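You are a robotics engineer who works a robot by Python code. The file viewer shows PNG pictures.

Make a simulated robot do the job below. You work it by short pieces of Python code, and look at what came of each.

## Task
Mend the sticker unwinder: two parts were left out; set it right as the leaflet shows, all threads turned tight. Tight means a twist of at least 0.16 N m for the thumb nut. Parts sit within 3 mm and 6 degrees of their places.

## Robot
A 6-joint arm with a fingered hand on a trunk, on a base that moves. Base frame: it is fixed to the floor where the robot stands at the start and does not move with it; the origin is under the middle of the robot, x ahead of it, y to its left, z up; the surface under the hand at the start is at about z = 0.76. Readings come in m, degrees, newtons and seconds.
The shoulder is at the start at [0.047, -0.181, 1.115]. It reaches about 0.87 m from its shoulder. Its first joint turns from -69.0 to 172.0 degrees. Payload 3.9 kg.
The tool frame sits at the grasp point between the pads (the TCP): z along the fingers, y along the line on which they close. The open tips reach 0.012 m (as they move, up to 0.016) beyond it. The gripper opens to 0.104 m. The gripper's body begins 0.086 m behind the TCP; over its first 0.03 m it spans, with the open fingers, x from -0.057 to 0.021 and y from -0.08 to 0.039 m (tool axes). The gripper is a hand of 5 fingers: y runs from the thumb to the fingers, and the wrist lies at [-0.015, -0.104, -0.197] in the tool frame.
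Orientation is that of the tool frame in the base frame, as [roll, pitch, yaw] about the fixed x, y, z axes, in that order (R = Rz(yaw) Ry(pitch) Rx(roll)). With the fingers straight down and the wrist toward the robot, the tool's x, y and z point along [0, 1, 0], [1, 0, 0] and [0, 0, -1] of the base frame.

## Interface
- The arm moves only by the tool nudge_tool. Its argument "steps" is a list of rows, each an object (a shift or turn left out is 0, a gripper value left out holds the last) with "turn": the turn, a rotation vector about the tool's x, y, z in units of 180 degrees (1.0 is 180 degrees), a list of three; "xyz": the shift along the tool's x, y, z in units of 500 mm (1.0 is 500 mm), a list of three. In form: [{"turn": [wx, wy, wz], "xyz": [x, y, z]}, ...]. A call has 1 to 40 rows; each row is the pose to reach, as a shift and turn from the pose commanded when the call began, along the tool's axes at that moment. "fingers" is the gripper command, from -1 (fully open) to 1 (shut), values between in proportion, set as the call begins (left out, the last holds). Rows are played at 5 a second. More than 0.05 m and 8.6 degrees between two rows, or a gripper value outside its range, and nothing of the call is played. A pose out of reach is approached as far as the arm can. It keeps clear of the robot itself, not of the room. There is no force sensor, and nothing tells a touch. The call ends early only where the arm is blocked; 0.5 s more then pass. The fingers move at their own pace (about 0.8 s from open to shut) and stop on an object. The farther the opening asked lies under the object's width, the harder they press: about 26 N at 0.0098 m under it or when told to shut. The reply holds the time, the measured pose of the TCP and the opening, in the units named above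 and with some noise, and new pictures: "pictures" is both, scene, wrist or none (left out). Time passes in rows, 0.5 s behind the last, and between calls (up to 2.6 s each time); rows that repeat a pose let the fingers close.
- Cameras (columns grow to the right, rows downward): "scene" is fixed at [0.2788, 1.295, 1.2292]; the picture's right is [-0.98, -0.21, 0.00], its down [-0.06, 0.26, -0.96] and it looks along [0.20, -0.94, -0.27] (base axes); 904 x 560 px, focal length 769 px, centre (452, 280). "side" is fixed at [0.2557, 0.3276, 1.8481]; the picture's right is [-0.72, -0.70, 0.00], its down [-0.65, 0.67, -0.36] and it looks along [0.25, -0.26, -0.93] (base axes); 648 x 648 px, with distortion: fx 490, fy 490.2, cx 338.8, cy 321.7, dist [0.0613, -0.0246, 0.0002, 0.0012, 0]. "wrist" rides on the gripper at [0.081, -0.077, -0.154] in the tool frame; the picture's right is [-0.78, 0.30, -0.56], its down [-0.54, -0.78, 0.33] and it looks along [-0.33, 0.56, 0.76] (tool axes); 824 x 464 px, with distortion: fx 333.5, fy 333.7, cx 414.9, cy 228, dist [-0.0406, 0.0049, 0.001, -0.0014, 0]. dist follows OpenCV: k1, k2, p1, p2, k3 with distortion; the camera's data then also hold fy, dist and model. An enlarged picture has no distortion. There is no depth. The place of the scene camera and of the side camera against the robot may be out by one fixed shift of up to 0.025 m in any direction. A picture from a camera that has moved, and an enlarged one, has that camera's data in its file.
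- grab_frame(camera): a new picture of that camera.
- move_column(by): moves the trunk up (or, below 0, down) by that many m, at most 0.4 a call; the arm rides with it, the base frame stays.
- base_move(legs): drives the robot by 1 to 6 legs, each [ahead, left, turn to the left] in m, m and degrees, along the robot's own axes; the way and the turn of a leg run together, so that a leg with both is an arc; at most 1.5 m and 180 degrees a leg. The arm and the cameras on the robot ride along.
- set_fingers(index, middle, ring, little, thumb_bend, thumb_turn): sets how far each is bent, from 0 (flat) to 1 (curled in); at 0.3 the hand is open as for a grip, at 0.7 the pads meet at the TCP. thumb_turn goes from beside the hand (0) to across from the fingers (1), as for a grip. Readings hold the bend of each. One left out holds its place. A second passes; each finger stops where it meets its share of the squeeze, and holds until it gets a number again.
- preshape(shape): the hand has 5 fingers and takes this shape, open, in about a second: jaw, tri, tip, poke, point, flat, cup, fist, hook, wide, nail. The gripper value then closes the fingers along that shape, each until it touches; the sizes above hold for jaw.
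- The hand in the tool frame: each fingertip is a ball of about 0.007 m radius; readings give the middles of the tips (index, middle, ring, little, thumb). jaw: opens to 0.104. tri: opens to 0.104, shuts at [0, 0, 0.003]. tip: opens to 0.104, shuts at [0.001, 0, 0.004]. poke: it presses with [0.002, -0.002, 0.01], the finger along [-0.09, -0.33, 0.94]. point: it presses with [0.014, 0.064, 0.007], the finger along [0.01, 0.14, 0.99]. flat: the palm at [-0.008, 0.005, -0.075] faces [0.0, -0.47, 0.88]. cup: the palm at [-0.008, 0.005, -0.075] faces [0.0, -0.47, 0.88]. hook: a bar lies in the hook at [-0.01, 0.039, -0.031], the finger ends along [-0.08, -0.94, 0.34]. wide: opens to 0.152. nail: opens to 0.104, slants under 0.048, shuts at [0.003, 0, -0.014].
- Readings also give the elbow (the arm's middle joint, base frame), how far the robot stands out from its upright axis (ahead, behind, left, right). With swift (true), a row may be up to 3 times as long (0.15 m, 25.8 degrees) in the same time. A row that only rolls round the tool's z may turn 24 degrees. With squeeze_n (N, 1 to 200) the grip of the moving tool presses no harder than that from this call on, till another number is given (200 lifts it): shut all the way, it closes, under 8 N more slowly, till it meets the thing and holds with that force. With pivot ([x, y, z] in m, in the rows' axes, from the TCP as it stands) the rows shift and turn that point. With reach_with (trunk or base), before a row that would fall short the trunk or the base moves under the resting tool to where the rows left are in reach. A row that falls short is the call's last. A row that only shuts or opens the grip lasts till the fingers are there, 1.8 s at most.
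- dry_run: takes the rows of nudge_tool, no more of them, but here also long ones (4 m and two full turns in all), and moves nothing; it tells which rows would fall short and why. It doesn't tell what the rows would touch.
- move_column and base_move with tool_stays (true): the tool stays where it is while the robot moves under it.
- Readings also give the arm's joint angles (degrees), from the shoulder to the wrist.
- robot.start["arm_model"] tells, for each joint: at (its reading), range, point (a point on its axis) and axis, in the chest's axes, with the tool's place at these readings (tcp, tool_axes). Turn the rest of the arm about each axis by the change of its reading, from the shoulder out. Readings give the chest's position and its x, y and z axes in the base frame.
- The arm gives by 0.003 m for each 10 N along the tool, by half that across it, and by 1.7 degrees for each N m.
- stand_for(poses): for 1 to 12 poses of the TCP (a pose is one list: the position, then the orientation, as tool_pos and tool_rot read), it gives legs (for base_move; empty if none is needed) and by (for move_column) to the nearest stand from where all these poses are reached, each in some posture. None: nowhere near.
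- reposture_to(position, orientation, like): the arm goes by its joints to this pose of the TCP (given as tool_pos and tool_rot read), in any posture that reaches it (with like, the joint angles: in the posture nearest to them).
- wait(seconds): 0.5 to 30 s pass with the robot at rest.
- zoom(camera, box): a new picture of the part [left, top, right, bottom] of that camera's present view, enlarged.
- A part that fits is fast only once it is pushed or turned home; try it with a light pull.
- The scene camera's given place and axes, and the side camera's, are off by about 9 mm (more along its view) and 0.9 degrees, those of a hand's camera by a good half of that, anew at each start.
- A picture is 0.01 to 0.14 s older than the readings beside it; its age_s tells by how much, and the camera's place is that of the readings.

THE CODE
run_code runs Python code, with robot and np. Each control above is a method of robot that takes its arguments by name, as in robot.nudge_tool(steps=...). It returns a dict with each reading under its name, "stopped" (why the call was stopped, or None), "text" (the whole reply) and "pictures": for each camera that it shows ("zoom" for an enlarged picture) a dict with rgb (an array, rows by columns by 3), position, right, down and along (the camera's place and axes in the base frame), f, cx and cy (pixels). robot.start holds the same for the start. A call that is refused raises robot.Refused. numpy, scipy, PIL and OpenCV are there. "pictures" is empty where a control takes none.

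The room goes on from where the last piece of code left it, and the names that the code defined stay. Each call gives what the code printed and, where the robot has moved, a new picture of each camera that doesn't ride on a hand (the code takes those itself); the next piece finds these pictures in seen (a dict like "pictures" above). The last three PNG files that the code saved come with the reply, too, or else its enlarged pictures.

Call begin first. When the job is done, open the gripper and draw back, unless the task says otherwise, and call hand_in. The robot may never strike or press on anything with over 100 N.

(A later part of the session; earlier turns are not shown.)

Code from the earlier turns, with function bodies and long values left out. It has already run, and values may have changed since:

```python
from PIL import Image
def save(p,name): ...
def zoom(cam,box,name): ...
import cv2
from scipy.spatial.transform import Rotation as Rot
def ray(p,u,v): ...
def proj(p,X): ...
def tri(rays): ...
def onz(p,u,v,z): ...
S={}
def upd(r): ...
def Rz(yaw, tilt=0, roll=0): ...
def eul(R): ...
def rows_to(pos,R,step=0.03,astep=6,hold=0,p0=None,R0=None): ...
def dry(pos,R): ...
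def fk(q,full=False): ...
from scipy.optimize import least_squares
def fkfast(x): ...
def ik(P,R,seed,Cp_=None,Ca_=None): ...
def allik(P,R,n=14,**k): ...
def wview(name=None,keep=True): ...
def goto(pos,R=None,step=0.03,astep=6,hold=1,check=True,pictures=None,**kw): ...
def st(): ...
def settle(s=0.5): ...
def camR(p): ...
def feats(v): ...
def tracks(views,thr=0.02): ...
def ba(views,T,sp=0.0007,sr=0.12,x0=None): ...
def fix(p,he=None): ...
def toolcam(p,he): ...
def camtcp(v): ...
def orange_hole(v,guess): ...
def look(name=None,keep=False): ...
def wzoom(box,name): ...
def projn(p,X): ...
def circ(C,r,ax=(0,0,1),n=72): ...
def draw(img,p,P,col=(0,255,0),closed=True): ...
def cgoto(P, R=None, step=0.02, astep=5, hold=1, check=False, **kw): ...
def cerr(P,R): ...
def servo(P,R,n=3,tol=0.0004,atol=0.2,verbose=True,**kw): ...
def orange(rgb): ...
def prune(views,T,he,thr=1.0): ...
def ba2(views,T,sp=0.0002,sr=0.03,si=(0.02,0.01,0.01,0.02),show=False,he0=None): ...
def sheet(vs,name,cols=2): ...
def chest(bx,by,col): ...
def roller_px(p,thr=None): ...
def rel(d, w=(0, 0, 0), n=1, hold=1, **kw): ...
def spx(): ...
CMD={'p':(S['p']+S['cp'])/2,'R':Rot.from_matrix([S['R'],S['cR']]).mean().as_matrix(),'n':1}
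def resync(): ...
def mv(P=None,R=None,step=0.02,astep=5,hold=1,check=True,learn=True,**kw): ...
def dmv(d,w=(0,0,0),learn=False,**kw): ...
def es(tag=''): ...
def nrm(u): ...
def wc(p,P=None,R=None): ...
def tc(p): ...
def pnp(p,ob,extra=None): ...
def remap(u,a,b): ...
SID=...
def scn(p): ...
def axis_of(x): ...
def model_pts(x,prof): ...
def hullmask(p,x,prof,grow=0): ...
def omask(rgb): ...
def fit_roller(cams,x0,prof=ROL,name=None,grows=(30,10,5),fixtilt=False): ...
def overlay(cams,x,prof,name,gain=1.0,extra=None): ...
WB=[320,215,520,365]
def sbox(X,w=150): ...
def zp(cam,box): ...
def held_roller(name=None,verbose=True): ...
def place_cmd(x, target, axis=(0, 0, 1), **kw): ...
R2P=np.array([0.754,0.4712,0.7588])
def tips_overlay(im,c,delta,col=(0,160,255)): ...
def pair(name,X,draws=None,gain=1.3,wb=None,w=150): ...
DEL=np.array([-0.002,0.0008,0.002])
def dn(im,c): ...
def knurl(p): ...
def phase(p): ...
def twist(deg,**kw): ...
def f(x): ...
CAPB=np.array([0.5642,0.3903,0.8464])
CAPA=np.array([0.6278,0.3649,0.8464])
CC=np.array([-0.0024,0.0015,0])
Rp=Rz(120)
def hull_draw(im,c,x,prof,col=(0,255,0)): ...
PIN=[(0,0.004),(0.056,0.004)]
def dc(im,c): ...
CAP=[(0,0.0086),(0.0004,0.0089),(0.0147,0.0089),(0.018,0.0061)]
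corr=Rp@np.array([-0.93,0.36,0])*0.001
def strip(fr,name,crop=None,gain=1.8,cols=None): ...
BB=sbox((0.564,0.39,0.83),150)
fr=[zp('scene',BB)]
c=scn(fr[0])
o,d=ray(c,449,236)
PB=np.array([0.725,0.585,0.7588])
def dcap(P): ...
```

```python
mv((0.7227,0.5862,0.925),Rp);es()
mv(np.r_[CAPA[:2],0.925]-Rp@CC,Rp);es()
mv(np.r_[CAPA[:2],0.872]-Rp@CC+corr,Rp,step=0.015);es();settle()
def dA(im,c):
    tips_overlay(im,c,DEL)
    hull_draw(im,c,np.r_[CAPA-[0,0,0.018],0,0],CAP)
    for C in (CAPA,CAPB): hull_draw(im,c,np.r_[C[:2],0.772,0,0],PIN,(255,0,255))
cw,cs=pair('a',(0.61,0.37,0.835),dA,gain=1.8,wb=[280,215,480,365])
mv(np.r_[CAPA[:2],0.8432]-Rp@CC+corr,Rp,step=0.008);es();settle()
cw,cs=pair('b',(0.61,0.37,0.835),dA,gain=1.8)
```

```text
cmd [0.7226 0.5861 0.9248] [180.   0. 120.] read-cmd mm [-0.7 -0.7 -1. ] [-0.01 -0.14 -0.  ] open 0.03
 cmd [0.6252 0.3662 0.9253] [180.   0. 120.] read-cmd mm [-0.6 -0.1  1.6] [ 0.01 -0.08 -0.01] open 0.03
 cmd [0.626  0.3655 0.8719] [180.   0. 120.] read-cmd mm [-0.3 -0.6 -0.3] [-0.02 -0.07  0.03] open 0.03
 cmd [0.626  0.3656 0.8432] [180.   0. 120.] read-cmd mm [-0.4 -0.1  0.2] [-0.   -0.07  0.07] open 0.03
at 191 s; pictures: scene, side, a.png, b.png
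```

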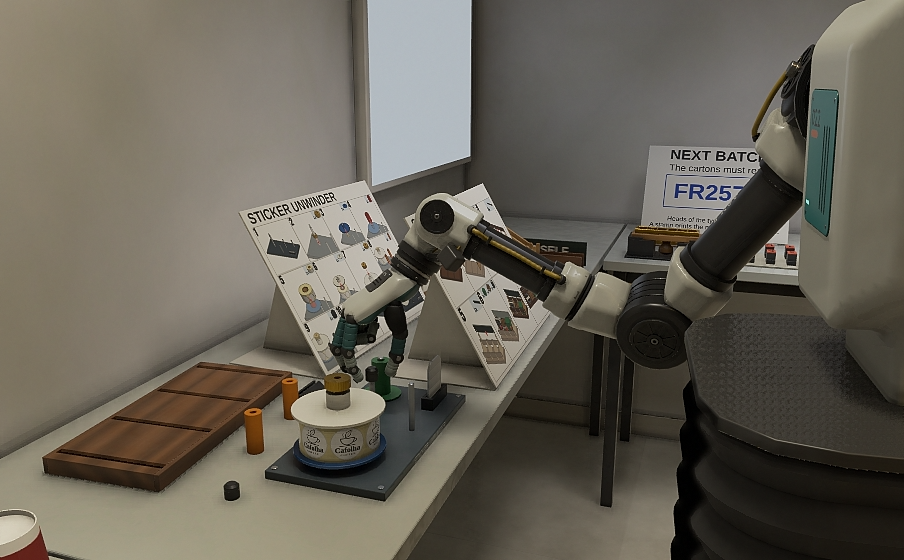

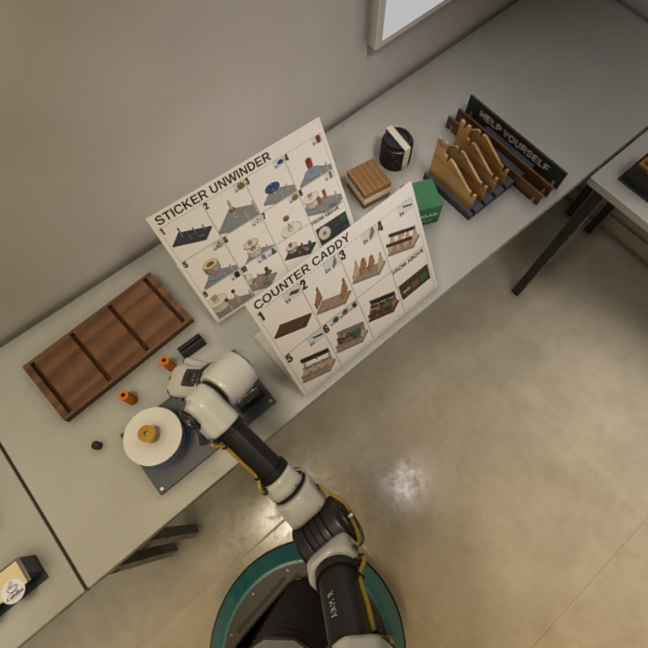

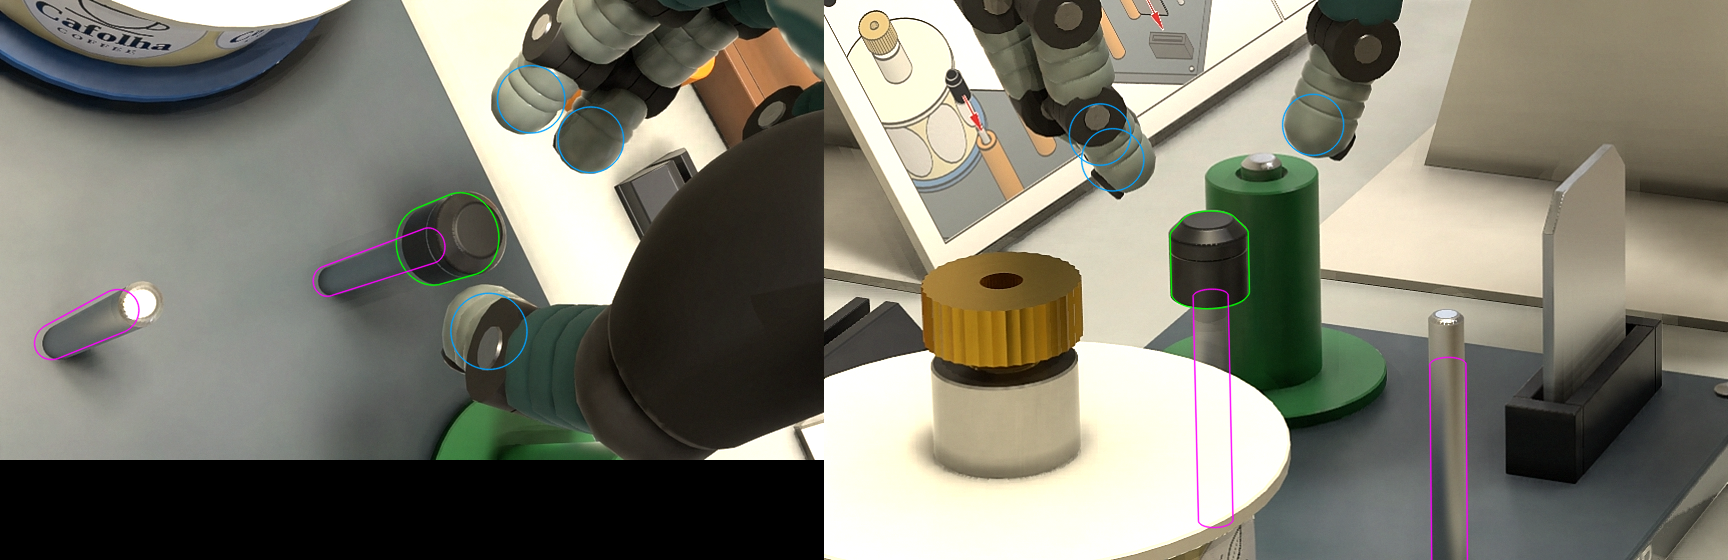

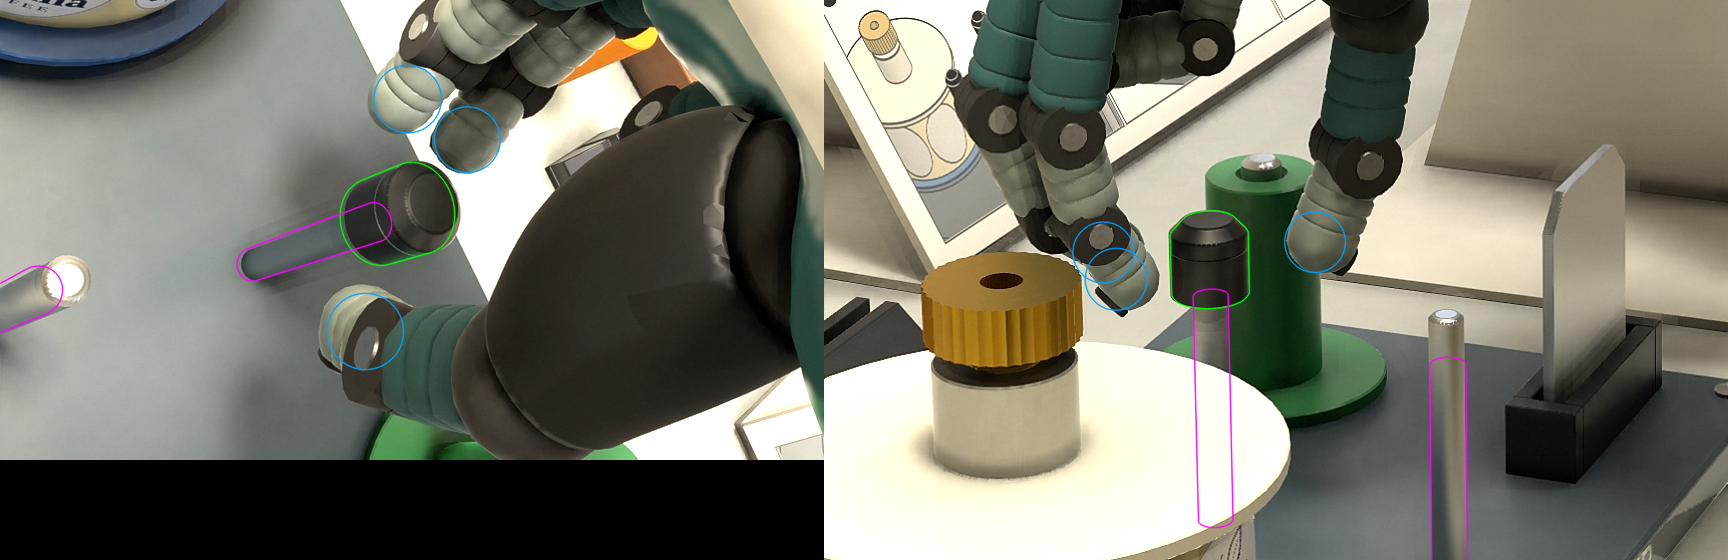

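```python
mv(hold=7,fingers=1,squeeze_n=12);settle();es()
BA_=sbox((0.628,0.365,0.835),150)
fr=[zp('scene',BA_)]
for i in range(4):
    dmv([0,0,0.002 if i<3 else 0.004],step=0.002);es();fr.append(zp('scene',BA_))
strip(fr,'a',(300,100,620,420))
```

```text
cmd [0.626  0.3656 0.8432] [180.   0. 120.] read-cmd mm [-0.2  0.7 -0.8] [0.08 0.03 0.08] open 0.0094
 cmd [0.626  0.3656 0.8452] [180.   0. 120.] read-cmd mm [-0.8  1.1 -2.1] [0.13 0.16 0.08] open 0.0094
 cmd [0.626  0.3656 0.8472] [180.   0. 120.] read-cmd mm [-0.2  0.8 -3.4] [0.22 0.26 0.14] open 0.0093
 cmd [0.626  0.3656 0.8492] [180.   0. 120.] read-cmd mm [-0.6  0.7  0.2] [ 0.12 -0.01  0.08] open 0.0094
 cmd [0.626  0.3656 0.8532] [180.   0. 120.] read-cmd mm [ 0.1  0.2 -0.3] [ 0.07 -0.05  0.04] open 0.0097
at 197 s; pictures: scene, side, a.png
```

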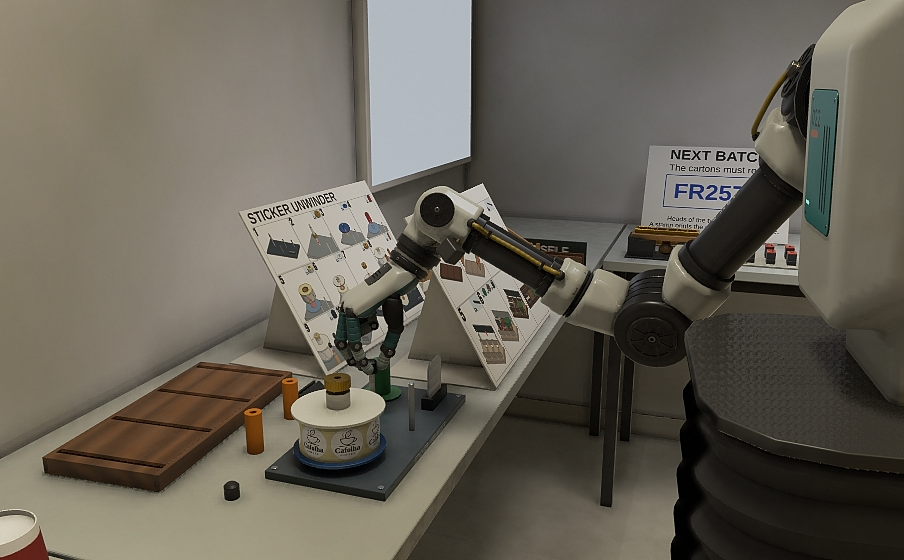

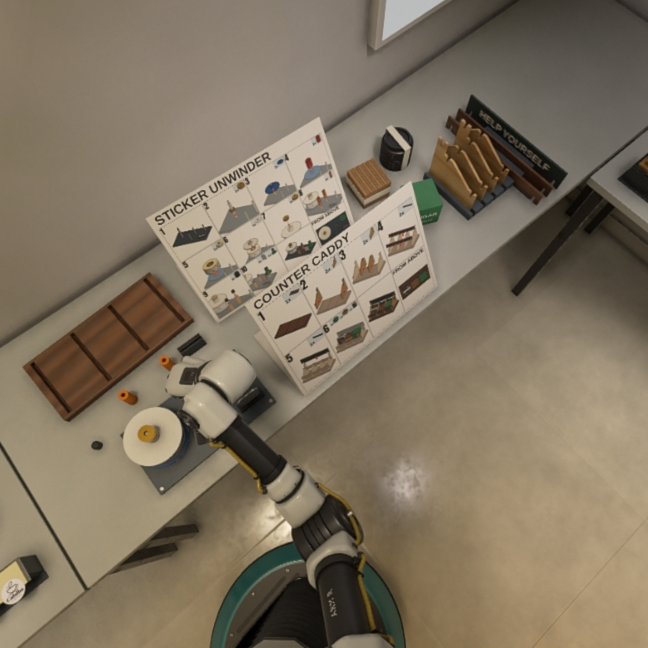

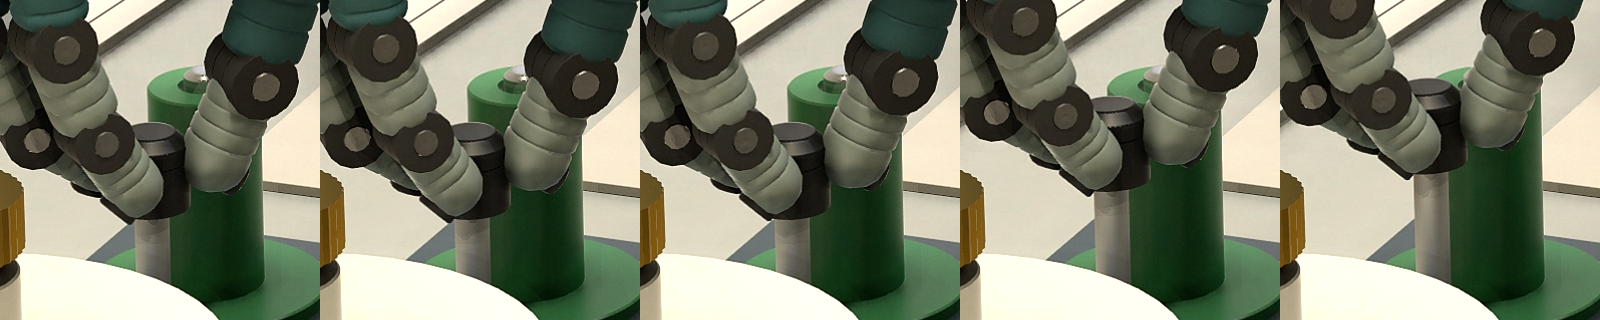

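```python
dmv([0,0,0.006],step=0.002);dmv([0,0,0.014],step=0.005);es();settle()
cw,cs=pair('b',(0.628,0.365,0.845),None,gain=1.8,w=110)
PINA_img=cs
mv((0.626,0.37,0.925),Rp);es()
PA=np.array([0.668,0.597,0.760]);Ra=Rz(128)
mv(np.r_[PA[:2],0.925]-Ra@CC,Ra);es()
mv(np.r_[PA[:2],0.80]-Ra@CC,Ra);es()
mv(np.r_[PA[:2],0.780]-Ra@CC,Ra,step=0.008);es();settle()
cw,cs=pair('a',PA+[0,0,0.015],dcap(PA),gain=1.5,w=110)
```

```text
cmd [0.626  0.3656 0.8732] [180.   0. 120.] read-cmd mm [ 0.6 -0.5 -0.2] [ 0.1  -0.04  0.05] open 0.0097
 cmd [0.6263 0.37   0.925 ] [180.  -0. 120.] read-cmd mm [ 1.8 -0.3  0.3] [ 0.08 -0.04  0.09] open 0.0096
DRY: would fall short: row 12, 13 (row 12: the arm would meet the robot's body; short by 0.007 m and 0.0 degrees; another posture of the arm reaches the last pose; with reach_with the robot looks for a place from which the rows are in reach)
fingertips at the last pose, as now bent (base frame): [[0.667, 0.609, 0.921], [0.683, 0.6, 0.921], [0.678, 0.576, 0.99], [0.685, 0.566, 0.996], [0.657, 0.591, 0.923]]
Traceback (most recent call last):
  File "code56", line 7, in <module>
    mv(np.r_[PA[:2],0.925]-Ra@CC,Ra);es()
    ~~^^^^^^^^^^^^^^^^^^^^^^^^^^^^^^
  File "code37", line 12, in mv
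    print('DRY:',t); raise RuntimeError('not reachable')
                     ^^^^^^^^^^^^^^^^^^^^^^^^^^^^^^^^^^^
RuntimeError: not reachable
at 201 s; pictures: scene, side, b.png
```

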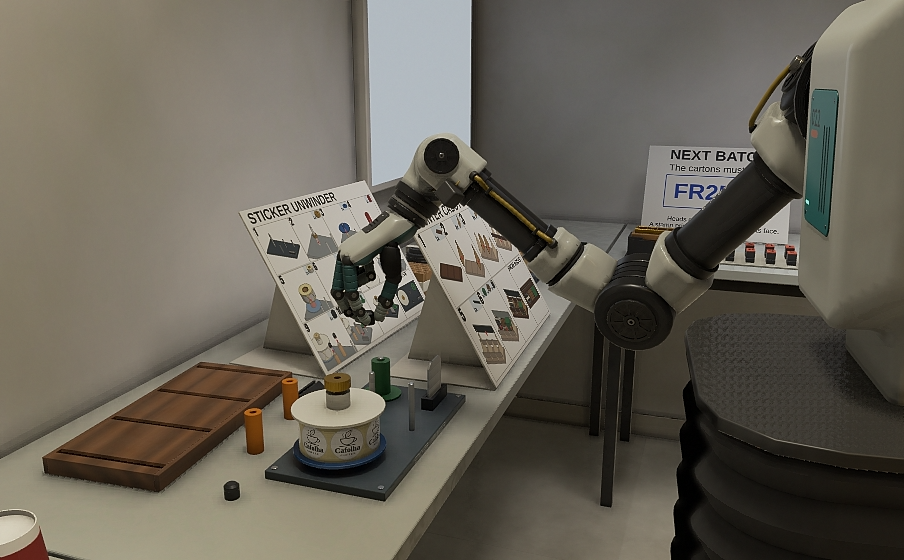

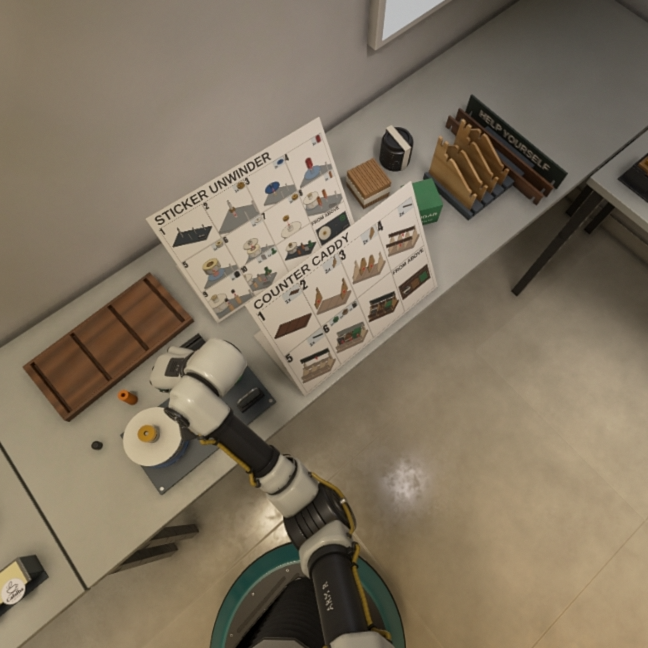

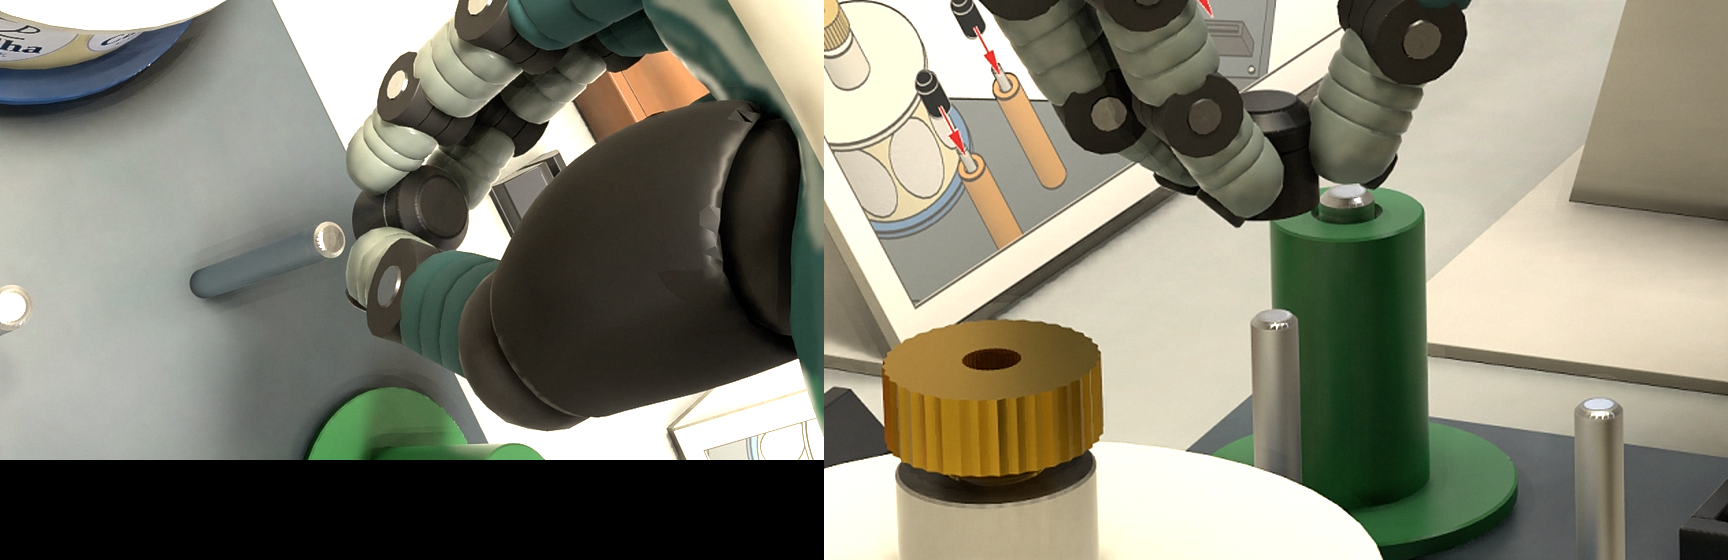

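```python
def dpath(pts):
    rows=[]
    for P,R in pts:
        d=CMD['R'].T@(np.array(P)-CMD['p']); w=Rot.from_matrix(CMD['R'].T@R).as_rotvec()
        rows.append({'xyz':list(d/0.5),'turn':list(w/np.pi)})
    return robot.dry_run(steps=rows)['text'].split('\n')[0][:130]
for xy,y in [((0.68,0.60),132),((0.685,0.615),135),((0.70,0.635),135),((0.715,0.64),130),((0.755,0.535),110),((0.68,0.59),128)]:
    print(xy,y,dpath([((*xy,0.92),Rz(y)),((*xy,0.773),Rz(y))]))
```

```text
(0.68, 0.6) 132 every row is in reach
(0.685, 0.615) 135 every row is in reach
(0.7, 0.635) 135 every row is in reach
(0.715, 0.64) 130 every row is in reach
(0.755, 0.535) 110 every row is in reach
(0.68, 0.59) 128 every row is in reach
at 201 s; pictures: scene, side
```

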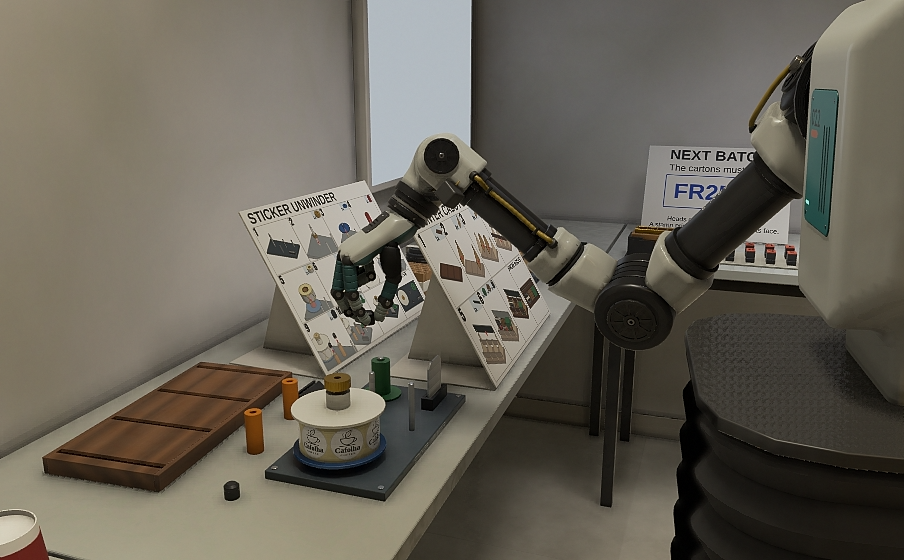

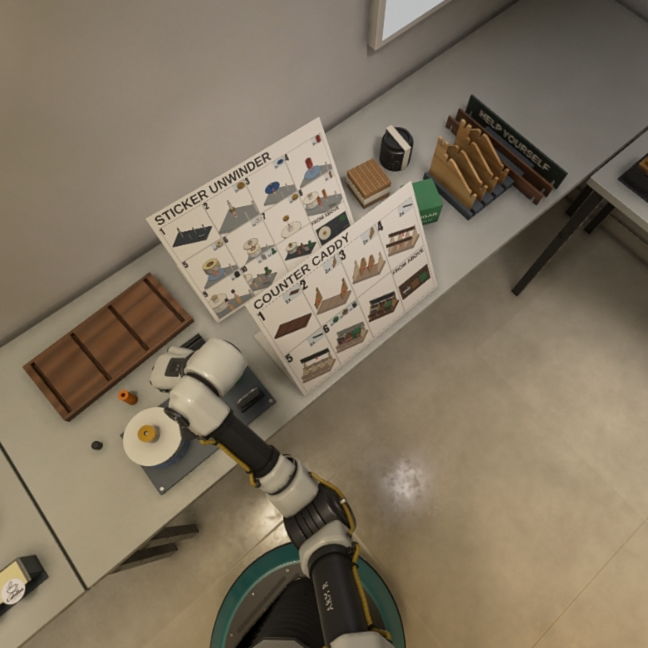

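```python
PA=np.array([0.688,0.617,0.760]);Ra=Rz(135)
mv(np.r_[PA[:2],0.92]-Ra@CC,Ra);es()
mv(np.r_[PA[:2],0.80]-Ra@CC,Ra);es()
mv(np.r_[PA[:2],0.780]-Ra@CC,Ra,step=0.008);es();settle()
cw,cs=pair('a',PA+[0,0,0.015],dcap(PA),gain=1.5,w=110)
```

```text
cmd [0.6853 0.6176 0.9199] [-180.   -0.  135.] read-cmd mm [ 0.4 -0.3 -0.3] [ 0.04  0.3  -0.12] open 0.0095
 cmd [0.6851 0.6177 0.8002] [-180.   -0.  135.] read-cmd mm [-0.9  0.3  1.2] [-0.06  0.28 -0.13] open 0.0095
 cmd [0.6851 0.6177 0.78  ] [-180.   -0.  135.] read-cmd mm [-0.7  0.4  0.2] [ 0.02  0.3  -0.18] open 0.0094
at 208 s; pictures: scene, side, a.png
```

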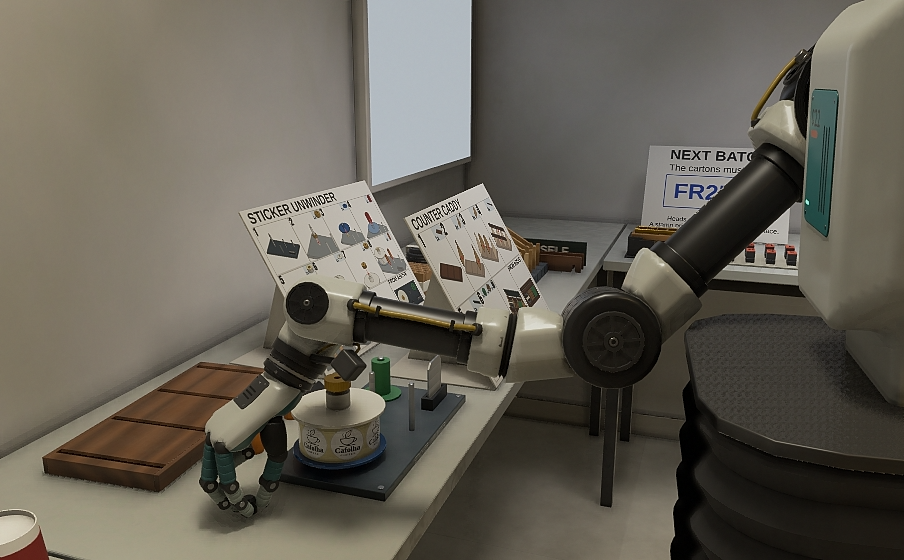

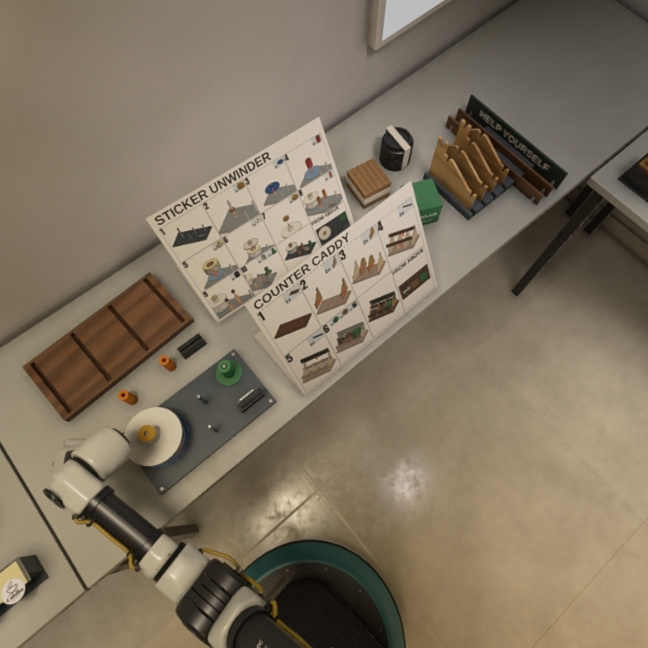

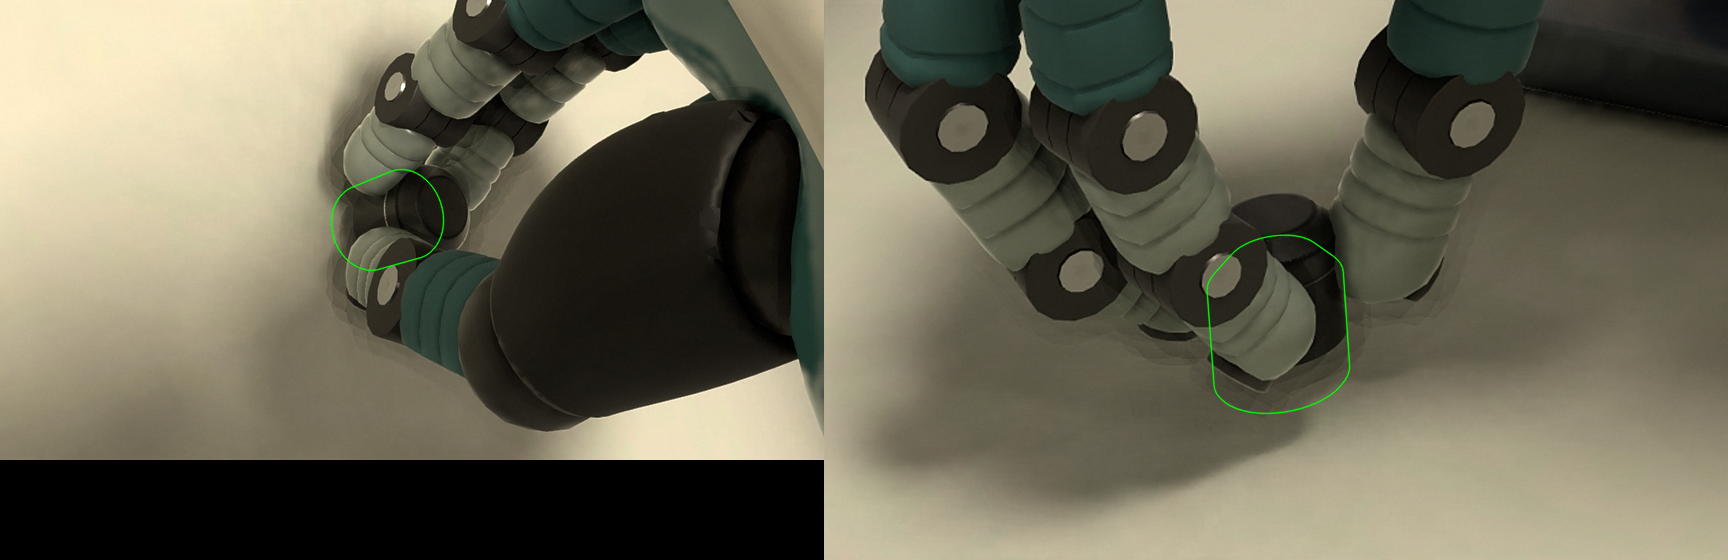

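```python
dmv([0,0,-0.0058],step=0.003);es()
mv(hold=2,fingers=1,squeeze_n=4)
mv(hold=4,fingers=0.4,squeeze_n=8);es()
PAgrip=(CMD['p'].copy(),CMD['R'].copy())
cw,cs=pair('b',PA+[0,0,0.015],dcap(PA),gain=1.5,w=110)
mv(CMD['p']+[0,0,0.035],step=0.008);es()
cw,cs=pair('c',PA+[0,0,0.015],dcap(PA),gain=1.5,w=110)
mv((0.69,0.61,0.92),Ra);es()
```

```text
cmd [0.6851 0.6177 0.7742] [-180.   -0.  135.] read-cmd mm [ 0.5 -0.2 -0.4] [ 0.02  0.18 -0.09] open 0.0094
 cmd [0.6851 0.6177 0.7742] [-180.   -0.  135.] read-cmd mm [ 0.3 -0.2 -0.5] [ 0.02  0.26 -0.08] open 0.0313
 cmd [0.6851 0.6177 0.8092] [-179.9   -0.1  135. ] read-cmd mm [-0.3  0.  -0.3] [-0.02  0.2  -0.06] open 0.0313
 cmd [0.6901 0.6101 0.9198] [-180.   -0.  135.] read-cmd mm [ 0.4  0.9 -1. ] [ 0.07  0.3  -0.1 ] open 0.0313
at 215 s; pictures: scene, side, b.png, c.png
```

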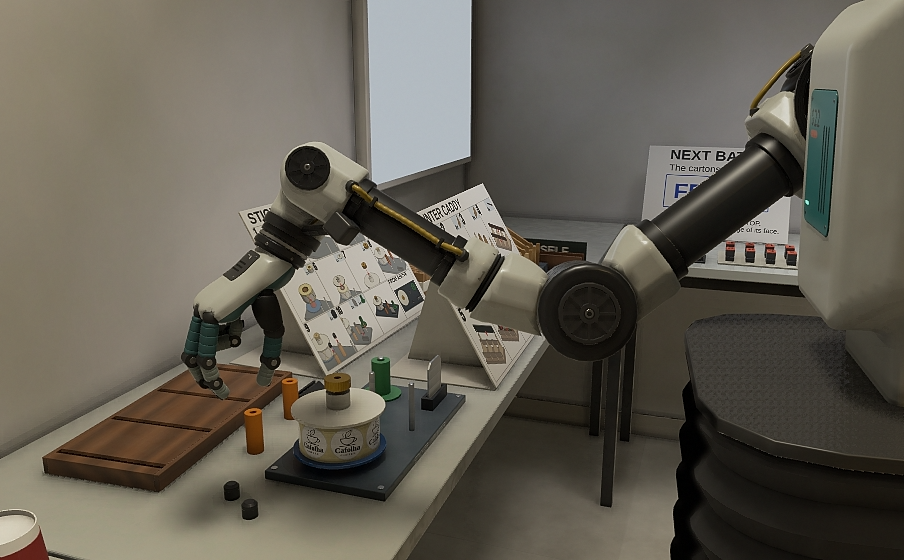

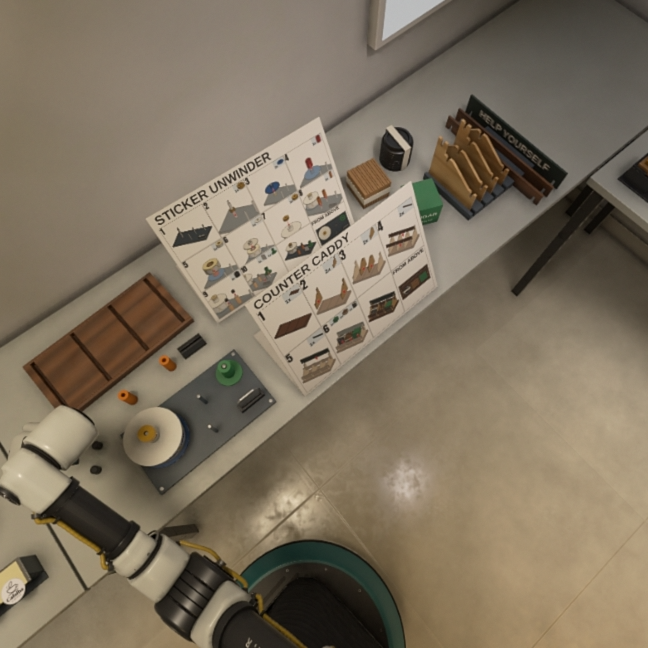

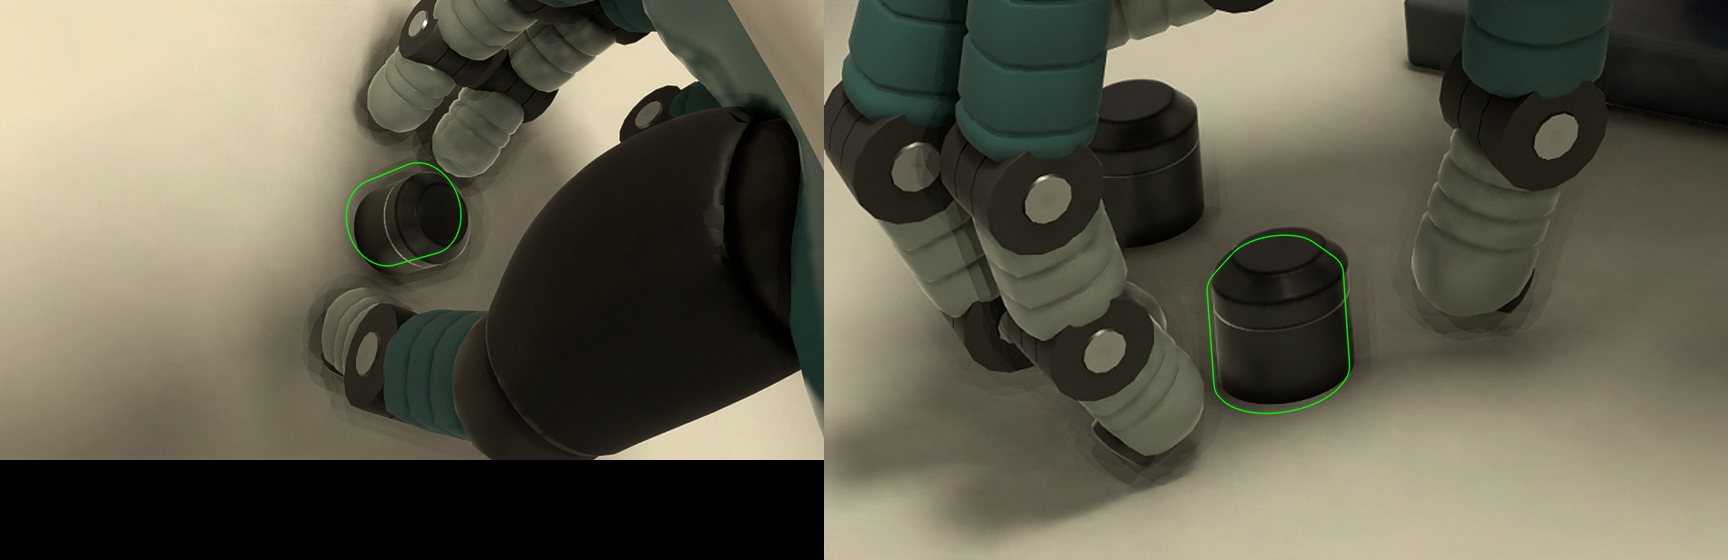

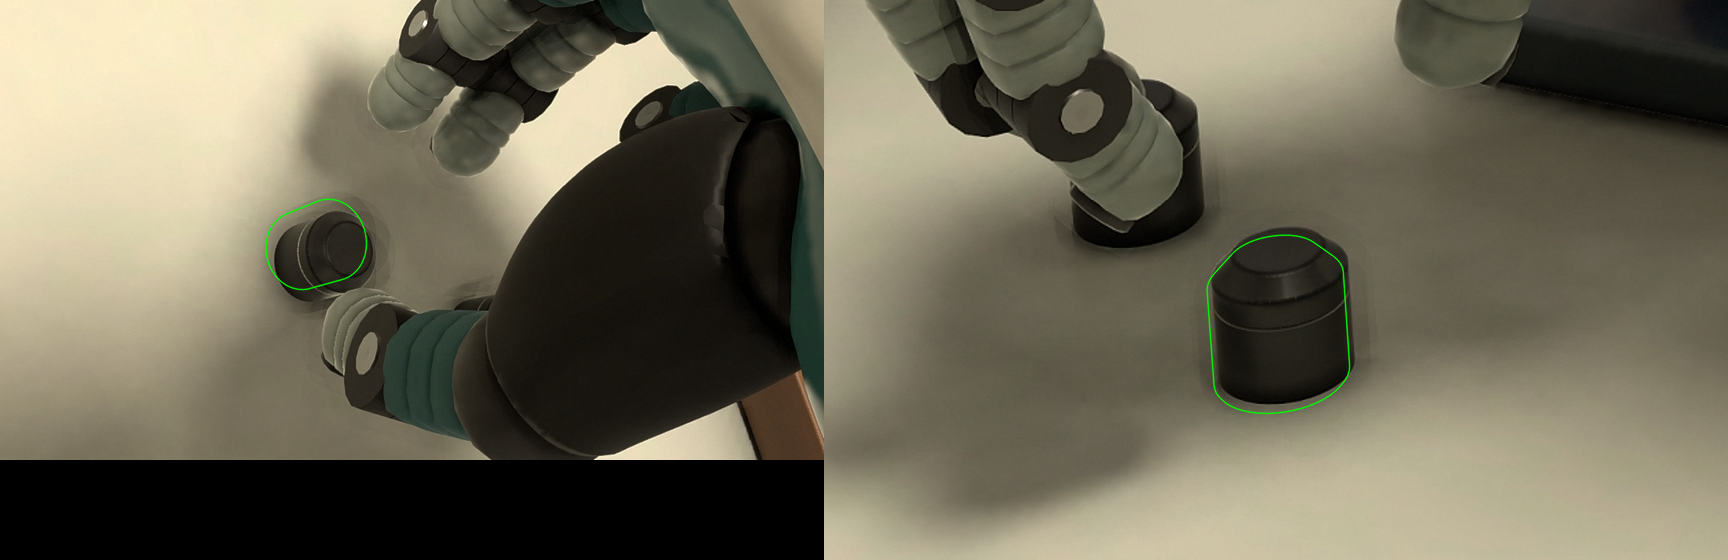

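```python
from scipy.ndimage import map_coordinates,gaussian_filter
def chan(c,kind):
    key='ch_'+kind
    if key not in c:
        f=cv2.GaussianBlur(c['rgb'].astype(np.float32),(0,0),1.0)
        if kind=='roller': c[key]=np.clip((f[...,0]-f[...,2])/(f.sum(2)+12),0.05,0.6)*2
        elif kind=='cap': c[key]=-np.log(np.clip(f.mean(2),18,90)+8)
        else: c[key]=np.log(f+10)
    return c[key]
def local_pts(prof,n=64):
    t=np.linspace(0,2*np.pi,n,endpoint=False)
    return np.vstack([np.c_[r*np.cos(t),r*np.sin(t),np.full(n,h)] for h,r in prof])
def xform(x,L):
    a=axis_of(x);Rm=Rot.from_rotvec(np.cross([0,0,1.],a)).as_matrix();return x[:3]+L@Rm.T
def edges(c,x,prof,kind,k,sp=5,excl=None,hsel=None):
    L=local_pts(prof);u=projn(c,xform(x,L));idx=cv2.convexHull(u.astype(np.float32),returnPoints=False)[:,0]
    U=u[idx];Lh=L[idx];U2=np.roll(U,-1,0);L2=np.roll(Lh,-1,0);ln=np.linalg.norm(U2-U,axis=1);cum=np.r_[0,np.cumsum(ln)]
    s=np.arange(0,cum[-1],sp);j=np.searchsorted(cum,s,'right')-1;t=((s-cum[j])/np.maximum(ln[j],1e-9))[:,None]
    Ls=Lh[j]*(1-t)+L2[j]*t;Us=projn(c,xform(x,Ls));T_=(U2-U)[j]/np.maximum(ln[j],1e-9)[:,None];N=np.c_[T_[:,1],-T_[:,0]]
    N*=np.sign(((Us-U.mean(0))*N).sum(1))[:,None]
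    ch=chan(c,kind);o=np.arange(-k-1,k+1.01,0.5);H,W=c['rgb'].shape[:2]
    def samp(img): return sum(map_coordinates(img,[(Us[:,1]+w*T_[:,1])[:,None]+N[:,1:2]*o,(Us[:,0]+w*T_[:,0])[:,None]+N[:,0:1]*o],order=1,mode='nearest') for w in (-2,0,2))/3
    if ch.ndim==3: g=np.sqrt(sum(np.gradient(samp(ch[...,i]),0.5,axis=1)**2 for i in range(3))/3)
    else: g=-np.gradient(samp(ch),0.5,axis=1)
    gw=g*np.exp(-0.5*(o/(k*1.2))**2);m=np.clip(gw[:,1:-1].argmax(1)+1,1,len(o)-2);ar=np.arange(len(m))
    a,b,d=g[ar,m-1],g[ar,m],g[ar,m+1];off=o[m]+0.5*np.clip(0.5*(a-d)/(a-2*b+d-1e-9),-1,1)
    ok=(b>{'roller':0.06,'cap':0.04,'pin':0.018}[kind])&(b>=a)&(b>=d)&(Us[:,0]>k+3)&(Us[:,0]<W-k-3)&(Us[:,1]>k+3)&(Us[:,1]<H-k-3)
    if excl is not None: ok&=excl[np.clip(Us[:,1],0,H-1).astype(int),np.clip(Us[:,0],0,W-1).astype(int)]==0
    if hsel is not None: ok&=(Ls[:,2]>=hsel[0])&(Ls[:,2]<=hsel[1])
    return Ls[ok],(Us+N*off[:,None])[ok],N[ok]
def shifted(c,d): q=dict(c);q['position']=c['position']+d;return q
def show(cams,items,name,gain=1.6):
    ims=[]
    for i,c in enumerate(cams):
        im=np.clip(c['rgb']*gain,0,255).astype(np.uint8)
        for x,prof,col,E in items:
            hull_draw(im,c,x,prof,col)
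            if E is not None and E[i] is not None:
                for e in E[i][1]: cv2.circle(im,(int(e[0]*16),int(e[1]*16)),18,(255,40,40),-1,cv2.LINE_AA,4)
        ims.append(im)
    hh=max(i.shape[0] for i in ims)
    Image.fromarray(np.hstack([np.pad(i,((0,hh-i.shape[0]),(0,0),(0,0))) for i in ims])).save(name+'.png')
PINP=[(0,0.004),(0.0665,0.004),(0.068,0.0026)]
cs=scn(zp('scene',[330,360,480,453]));cd=fix(zp('side',[165,365,255,455]),SID)
PINS={'A':np.r_[CAPA[:2],0.772,0,0],'B':np.r_[CAPB[:2],0.772,0,0]};items=[]
for nm in 'AB':
    x=PINS[nm].copy()
    for k in (5,3,2):
        E=[edges(cs,x,PINP,'pin',k,hsel=(0.038,1) if nm=='A' else None)]
        def f(y):
            xx=np.r_[y,0,0];return np.r_[np.concatenate([((projn(c,xform(xx,e[0]))-e[1])*e[2]).sum(1) for c,e in zip([cs],E)]),(y-PINS[nm][:3])/0.0006]
        s_=least_squares(f,x[:3],x_scale=0.001,loss='cauchy',f_scale=0.7);x=np.r_[s_.x,0,0]
    print(nm,x[:3],np.median(abs(s_.fun)));PINS[nm]=x;items.append((x,PINP,(0,255,0),E+[None]))
show([cs,cd],items,'a')
```

```text
A [0.628  0.3651 0.7718] 0.1836851211806601
B [0.5643 0.3902 0.7721] 0.2787409148112725
at 215 s; pictures: a.png
```

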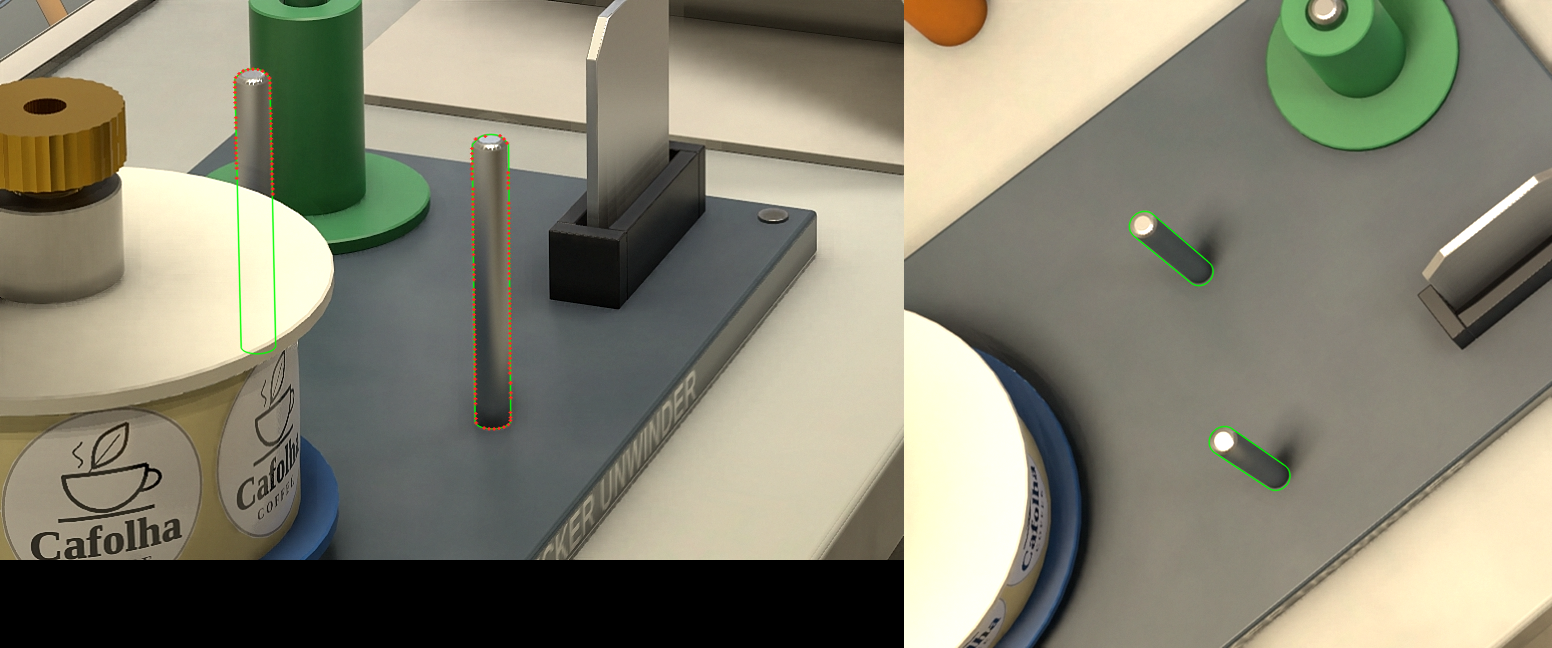

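```python
def jfit(cw,cs,x0,prof,kind,pins=(),ks=(14,8,4,2.5),name=None,tiltprior=0.2,dprior=0.001,gain=1.6,zprior=None,hsel=None):
    x=np.array(x0,float);d=np.zeros(3)
    for it,k in enumerate(ks):
        cams=[shifted(cw,d),cs]
        E=[edges(c,x,prof,kind,k,hsel=hsel) for c in cams]
        EP=[]
        for nm in pins:
            ex=hullmask(cams[0],x,prof,8)|handmask(cw)
            EP.append(edges(cams[0],PINS[nm],PINP,'pin',min(k,8),excl=ex))
        def f(y):
            cams=[shifted(cw,y[5:8]),cs]
            r=[((projn(c,xform(y[:5],e[0]))-e[1])*e[2]).sum(1) for c,e in zip(cams,E)]
            r+=[((projn(cams[0],xform(PINS[nm],e[0]))-e[1])*e[2]).sum(1) for nm,e in zip(pins,EP)]
            return np.concatenate(r)
        def g(y):
            r=f(y);sc=max(0.6,k/5);r=np.sign(r)*sc*np.sqrt(np.log1p((r/sc)**2))*0.6
            return np.r_[r,(y[3:5]-np.array(x0[3:5]))/tiltprior,y[5:8]/dprior,(y[2]-zprior)/0.0005 if zprior else 0]
        s_=least_squares(g,np.r_[x,d],x_scale=[.001]*3+[.02]*2+[.001]*3);x=s_.x[:5];d=s_.x[5:]
    if name: show([shifted(cw,d),cs],[(x,prof,(0,255,0),E)]+[(PINS[nm],PINP,(255,0,255),[e,None]) for nm,e in zip(pins,EP)],name,gain)
    return x,d,np.median(abs(f(s_.x)))
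def handmask(cw):
    # the thumb's bulk and the three fingertips, as seen by the wrist camera
    m=np.zeros(cw['rgb'].shape[:2],np.uint8);c=tc(cw)
    for i in (0,1,4):
        t=np.array(S['r']['fingertips'][i])+DEL;sg=-1 if i==4 else 1
        for a,rr in [(0,0.009),(0.01,0.011),(0.02,0.012),(0.035,0.012),(0.05,0.016)]:
            X=t+[0,sg*a*(0.4 if i==4 else 0.75),-a];u=proj(c,X);cv2.circle(m,(int(u[0]),int(u[1])),int(rr*c['f']/((X-c['position'])@c['along'])),1,-1)
    sx=lambda U:np.round((np.array(U,float)-[414.9,228])/333.5*cw['f']+[cw['cx'],cw['cy']]).astype(np.int32)
    cv2.fillPoly(m,[sx([(432,345),(440,305),(470,268),(490,240),(824,240),(824,464),(440,464)])],1)
    return m
ROL=[(0,0.0102),(0.0008,0.011),(0.0555,0.011),(0.0563,0.0102)]
RC=np.array([-0.0025,0.0013,0]);Rr=Rz(100)
mv(np.r_[R2P[:2],0.92]-Rr@RC,Rr,fingers=0.35);es()
mv(np.r_[R2P[:2],0.838]-Rr@RC,Rr);es();settle()
cw=wc(zp('wrist',WB));cs=scn(zp('scene',sbox(R2P+[0,0,0.03])))
x,d,e=jfit(cw,cs,np.r_[R2P,0,0],ROL,'roller',name='a');print(x[:3],np.degrees(x[3:]),d*1000,e)
```

```text
cmd [0.7524 0.4735 0.9201] [180.  -0. 100.] read-cmd mm [0.4 0.3 0.4] [ 0.05 -0.22 -0.03] open 0.0331
 cmd [0.7522 0.4736 0.8382] [180.   0. 100.] read-cmd mm [-0.3  1.2  1.2] [ 0.01 -0.24  0.03] open 0.0331
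[0.7542 0.4703 0.7582] [0.5387 0.0682] [-0.48   -0.7916  0.4064] 0.19900269311000168
at 219 s; pictures: scene, side, a.png
```

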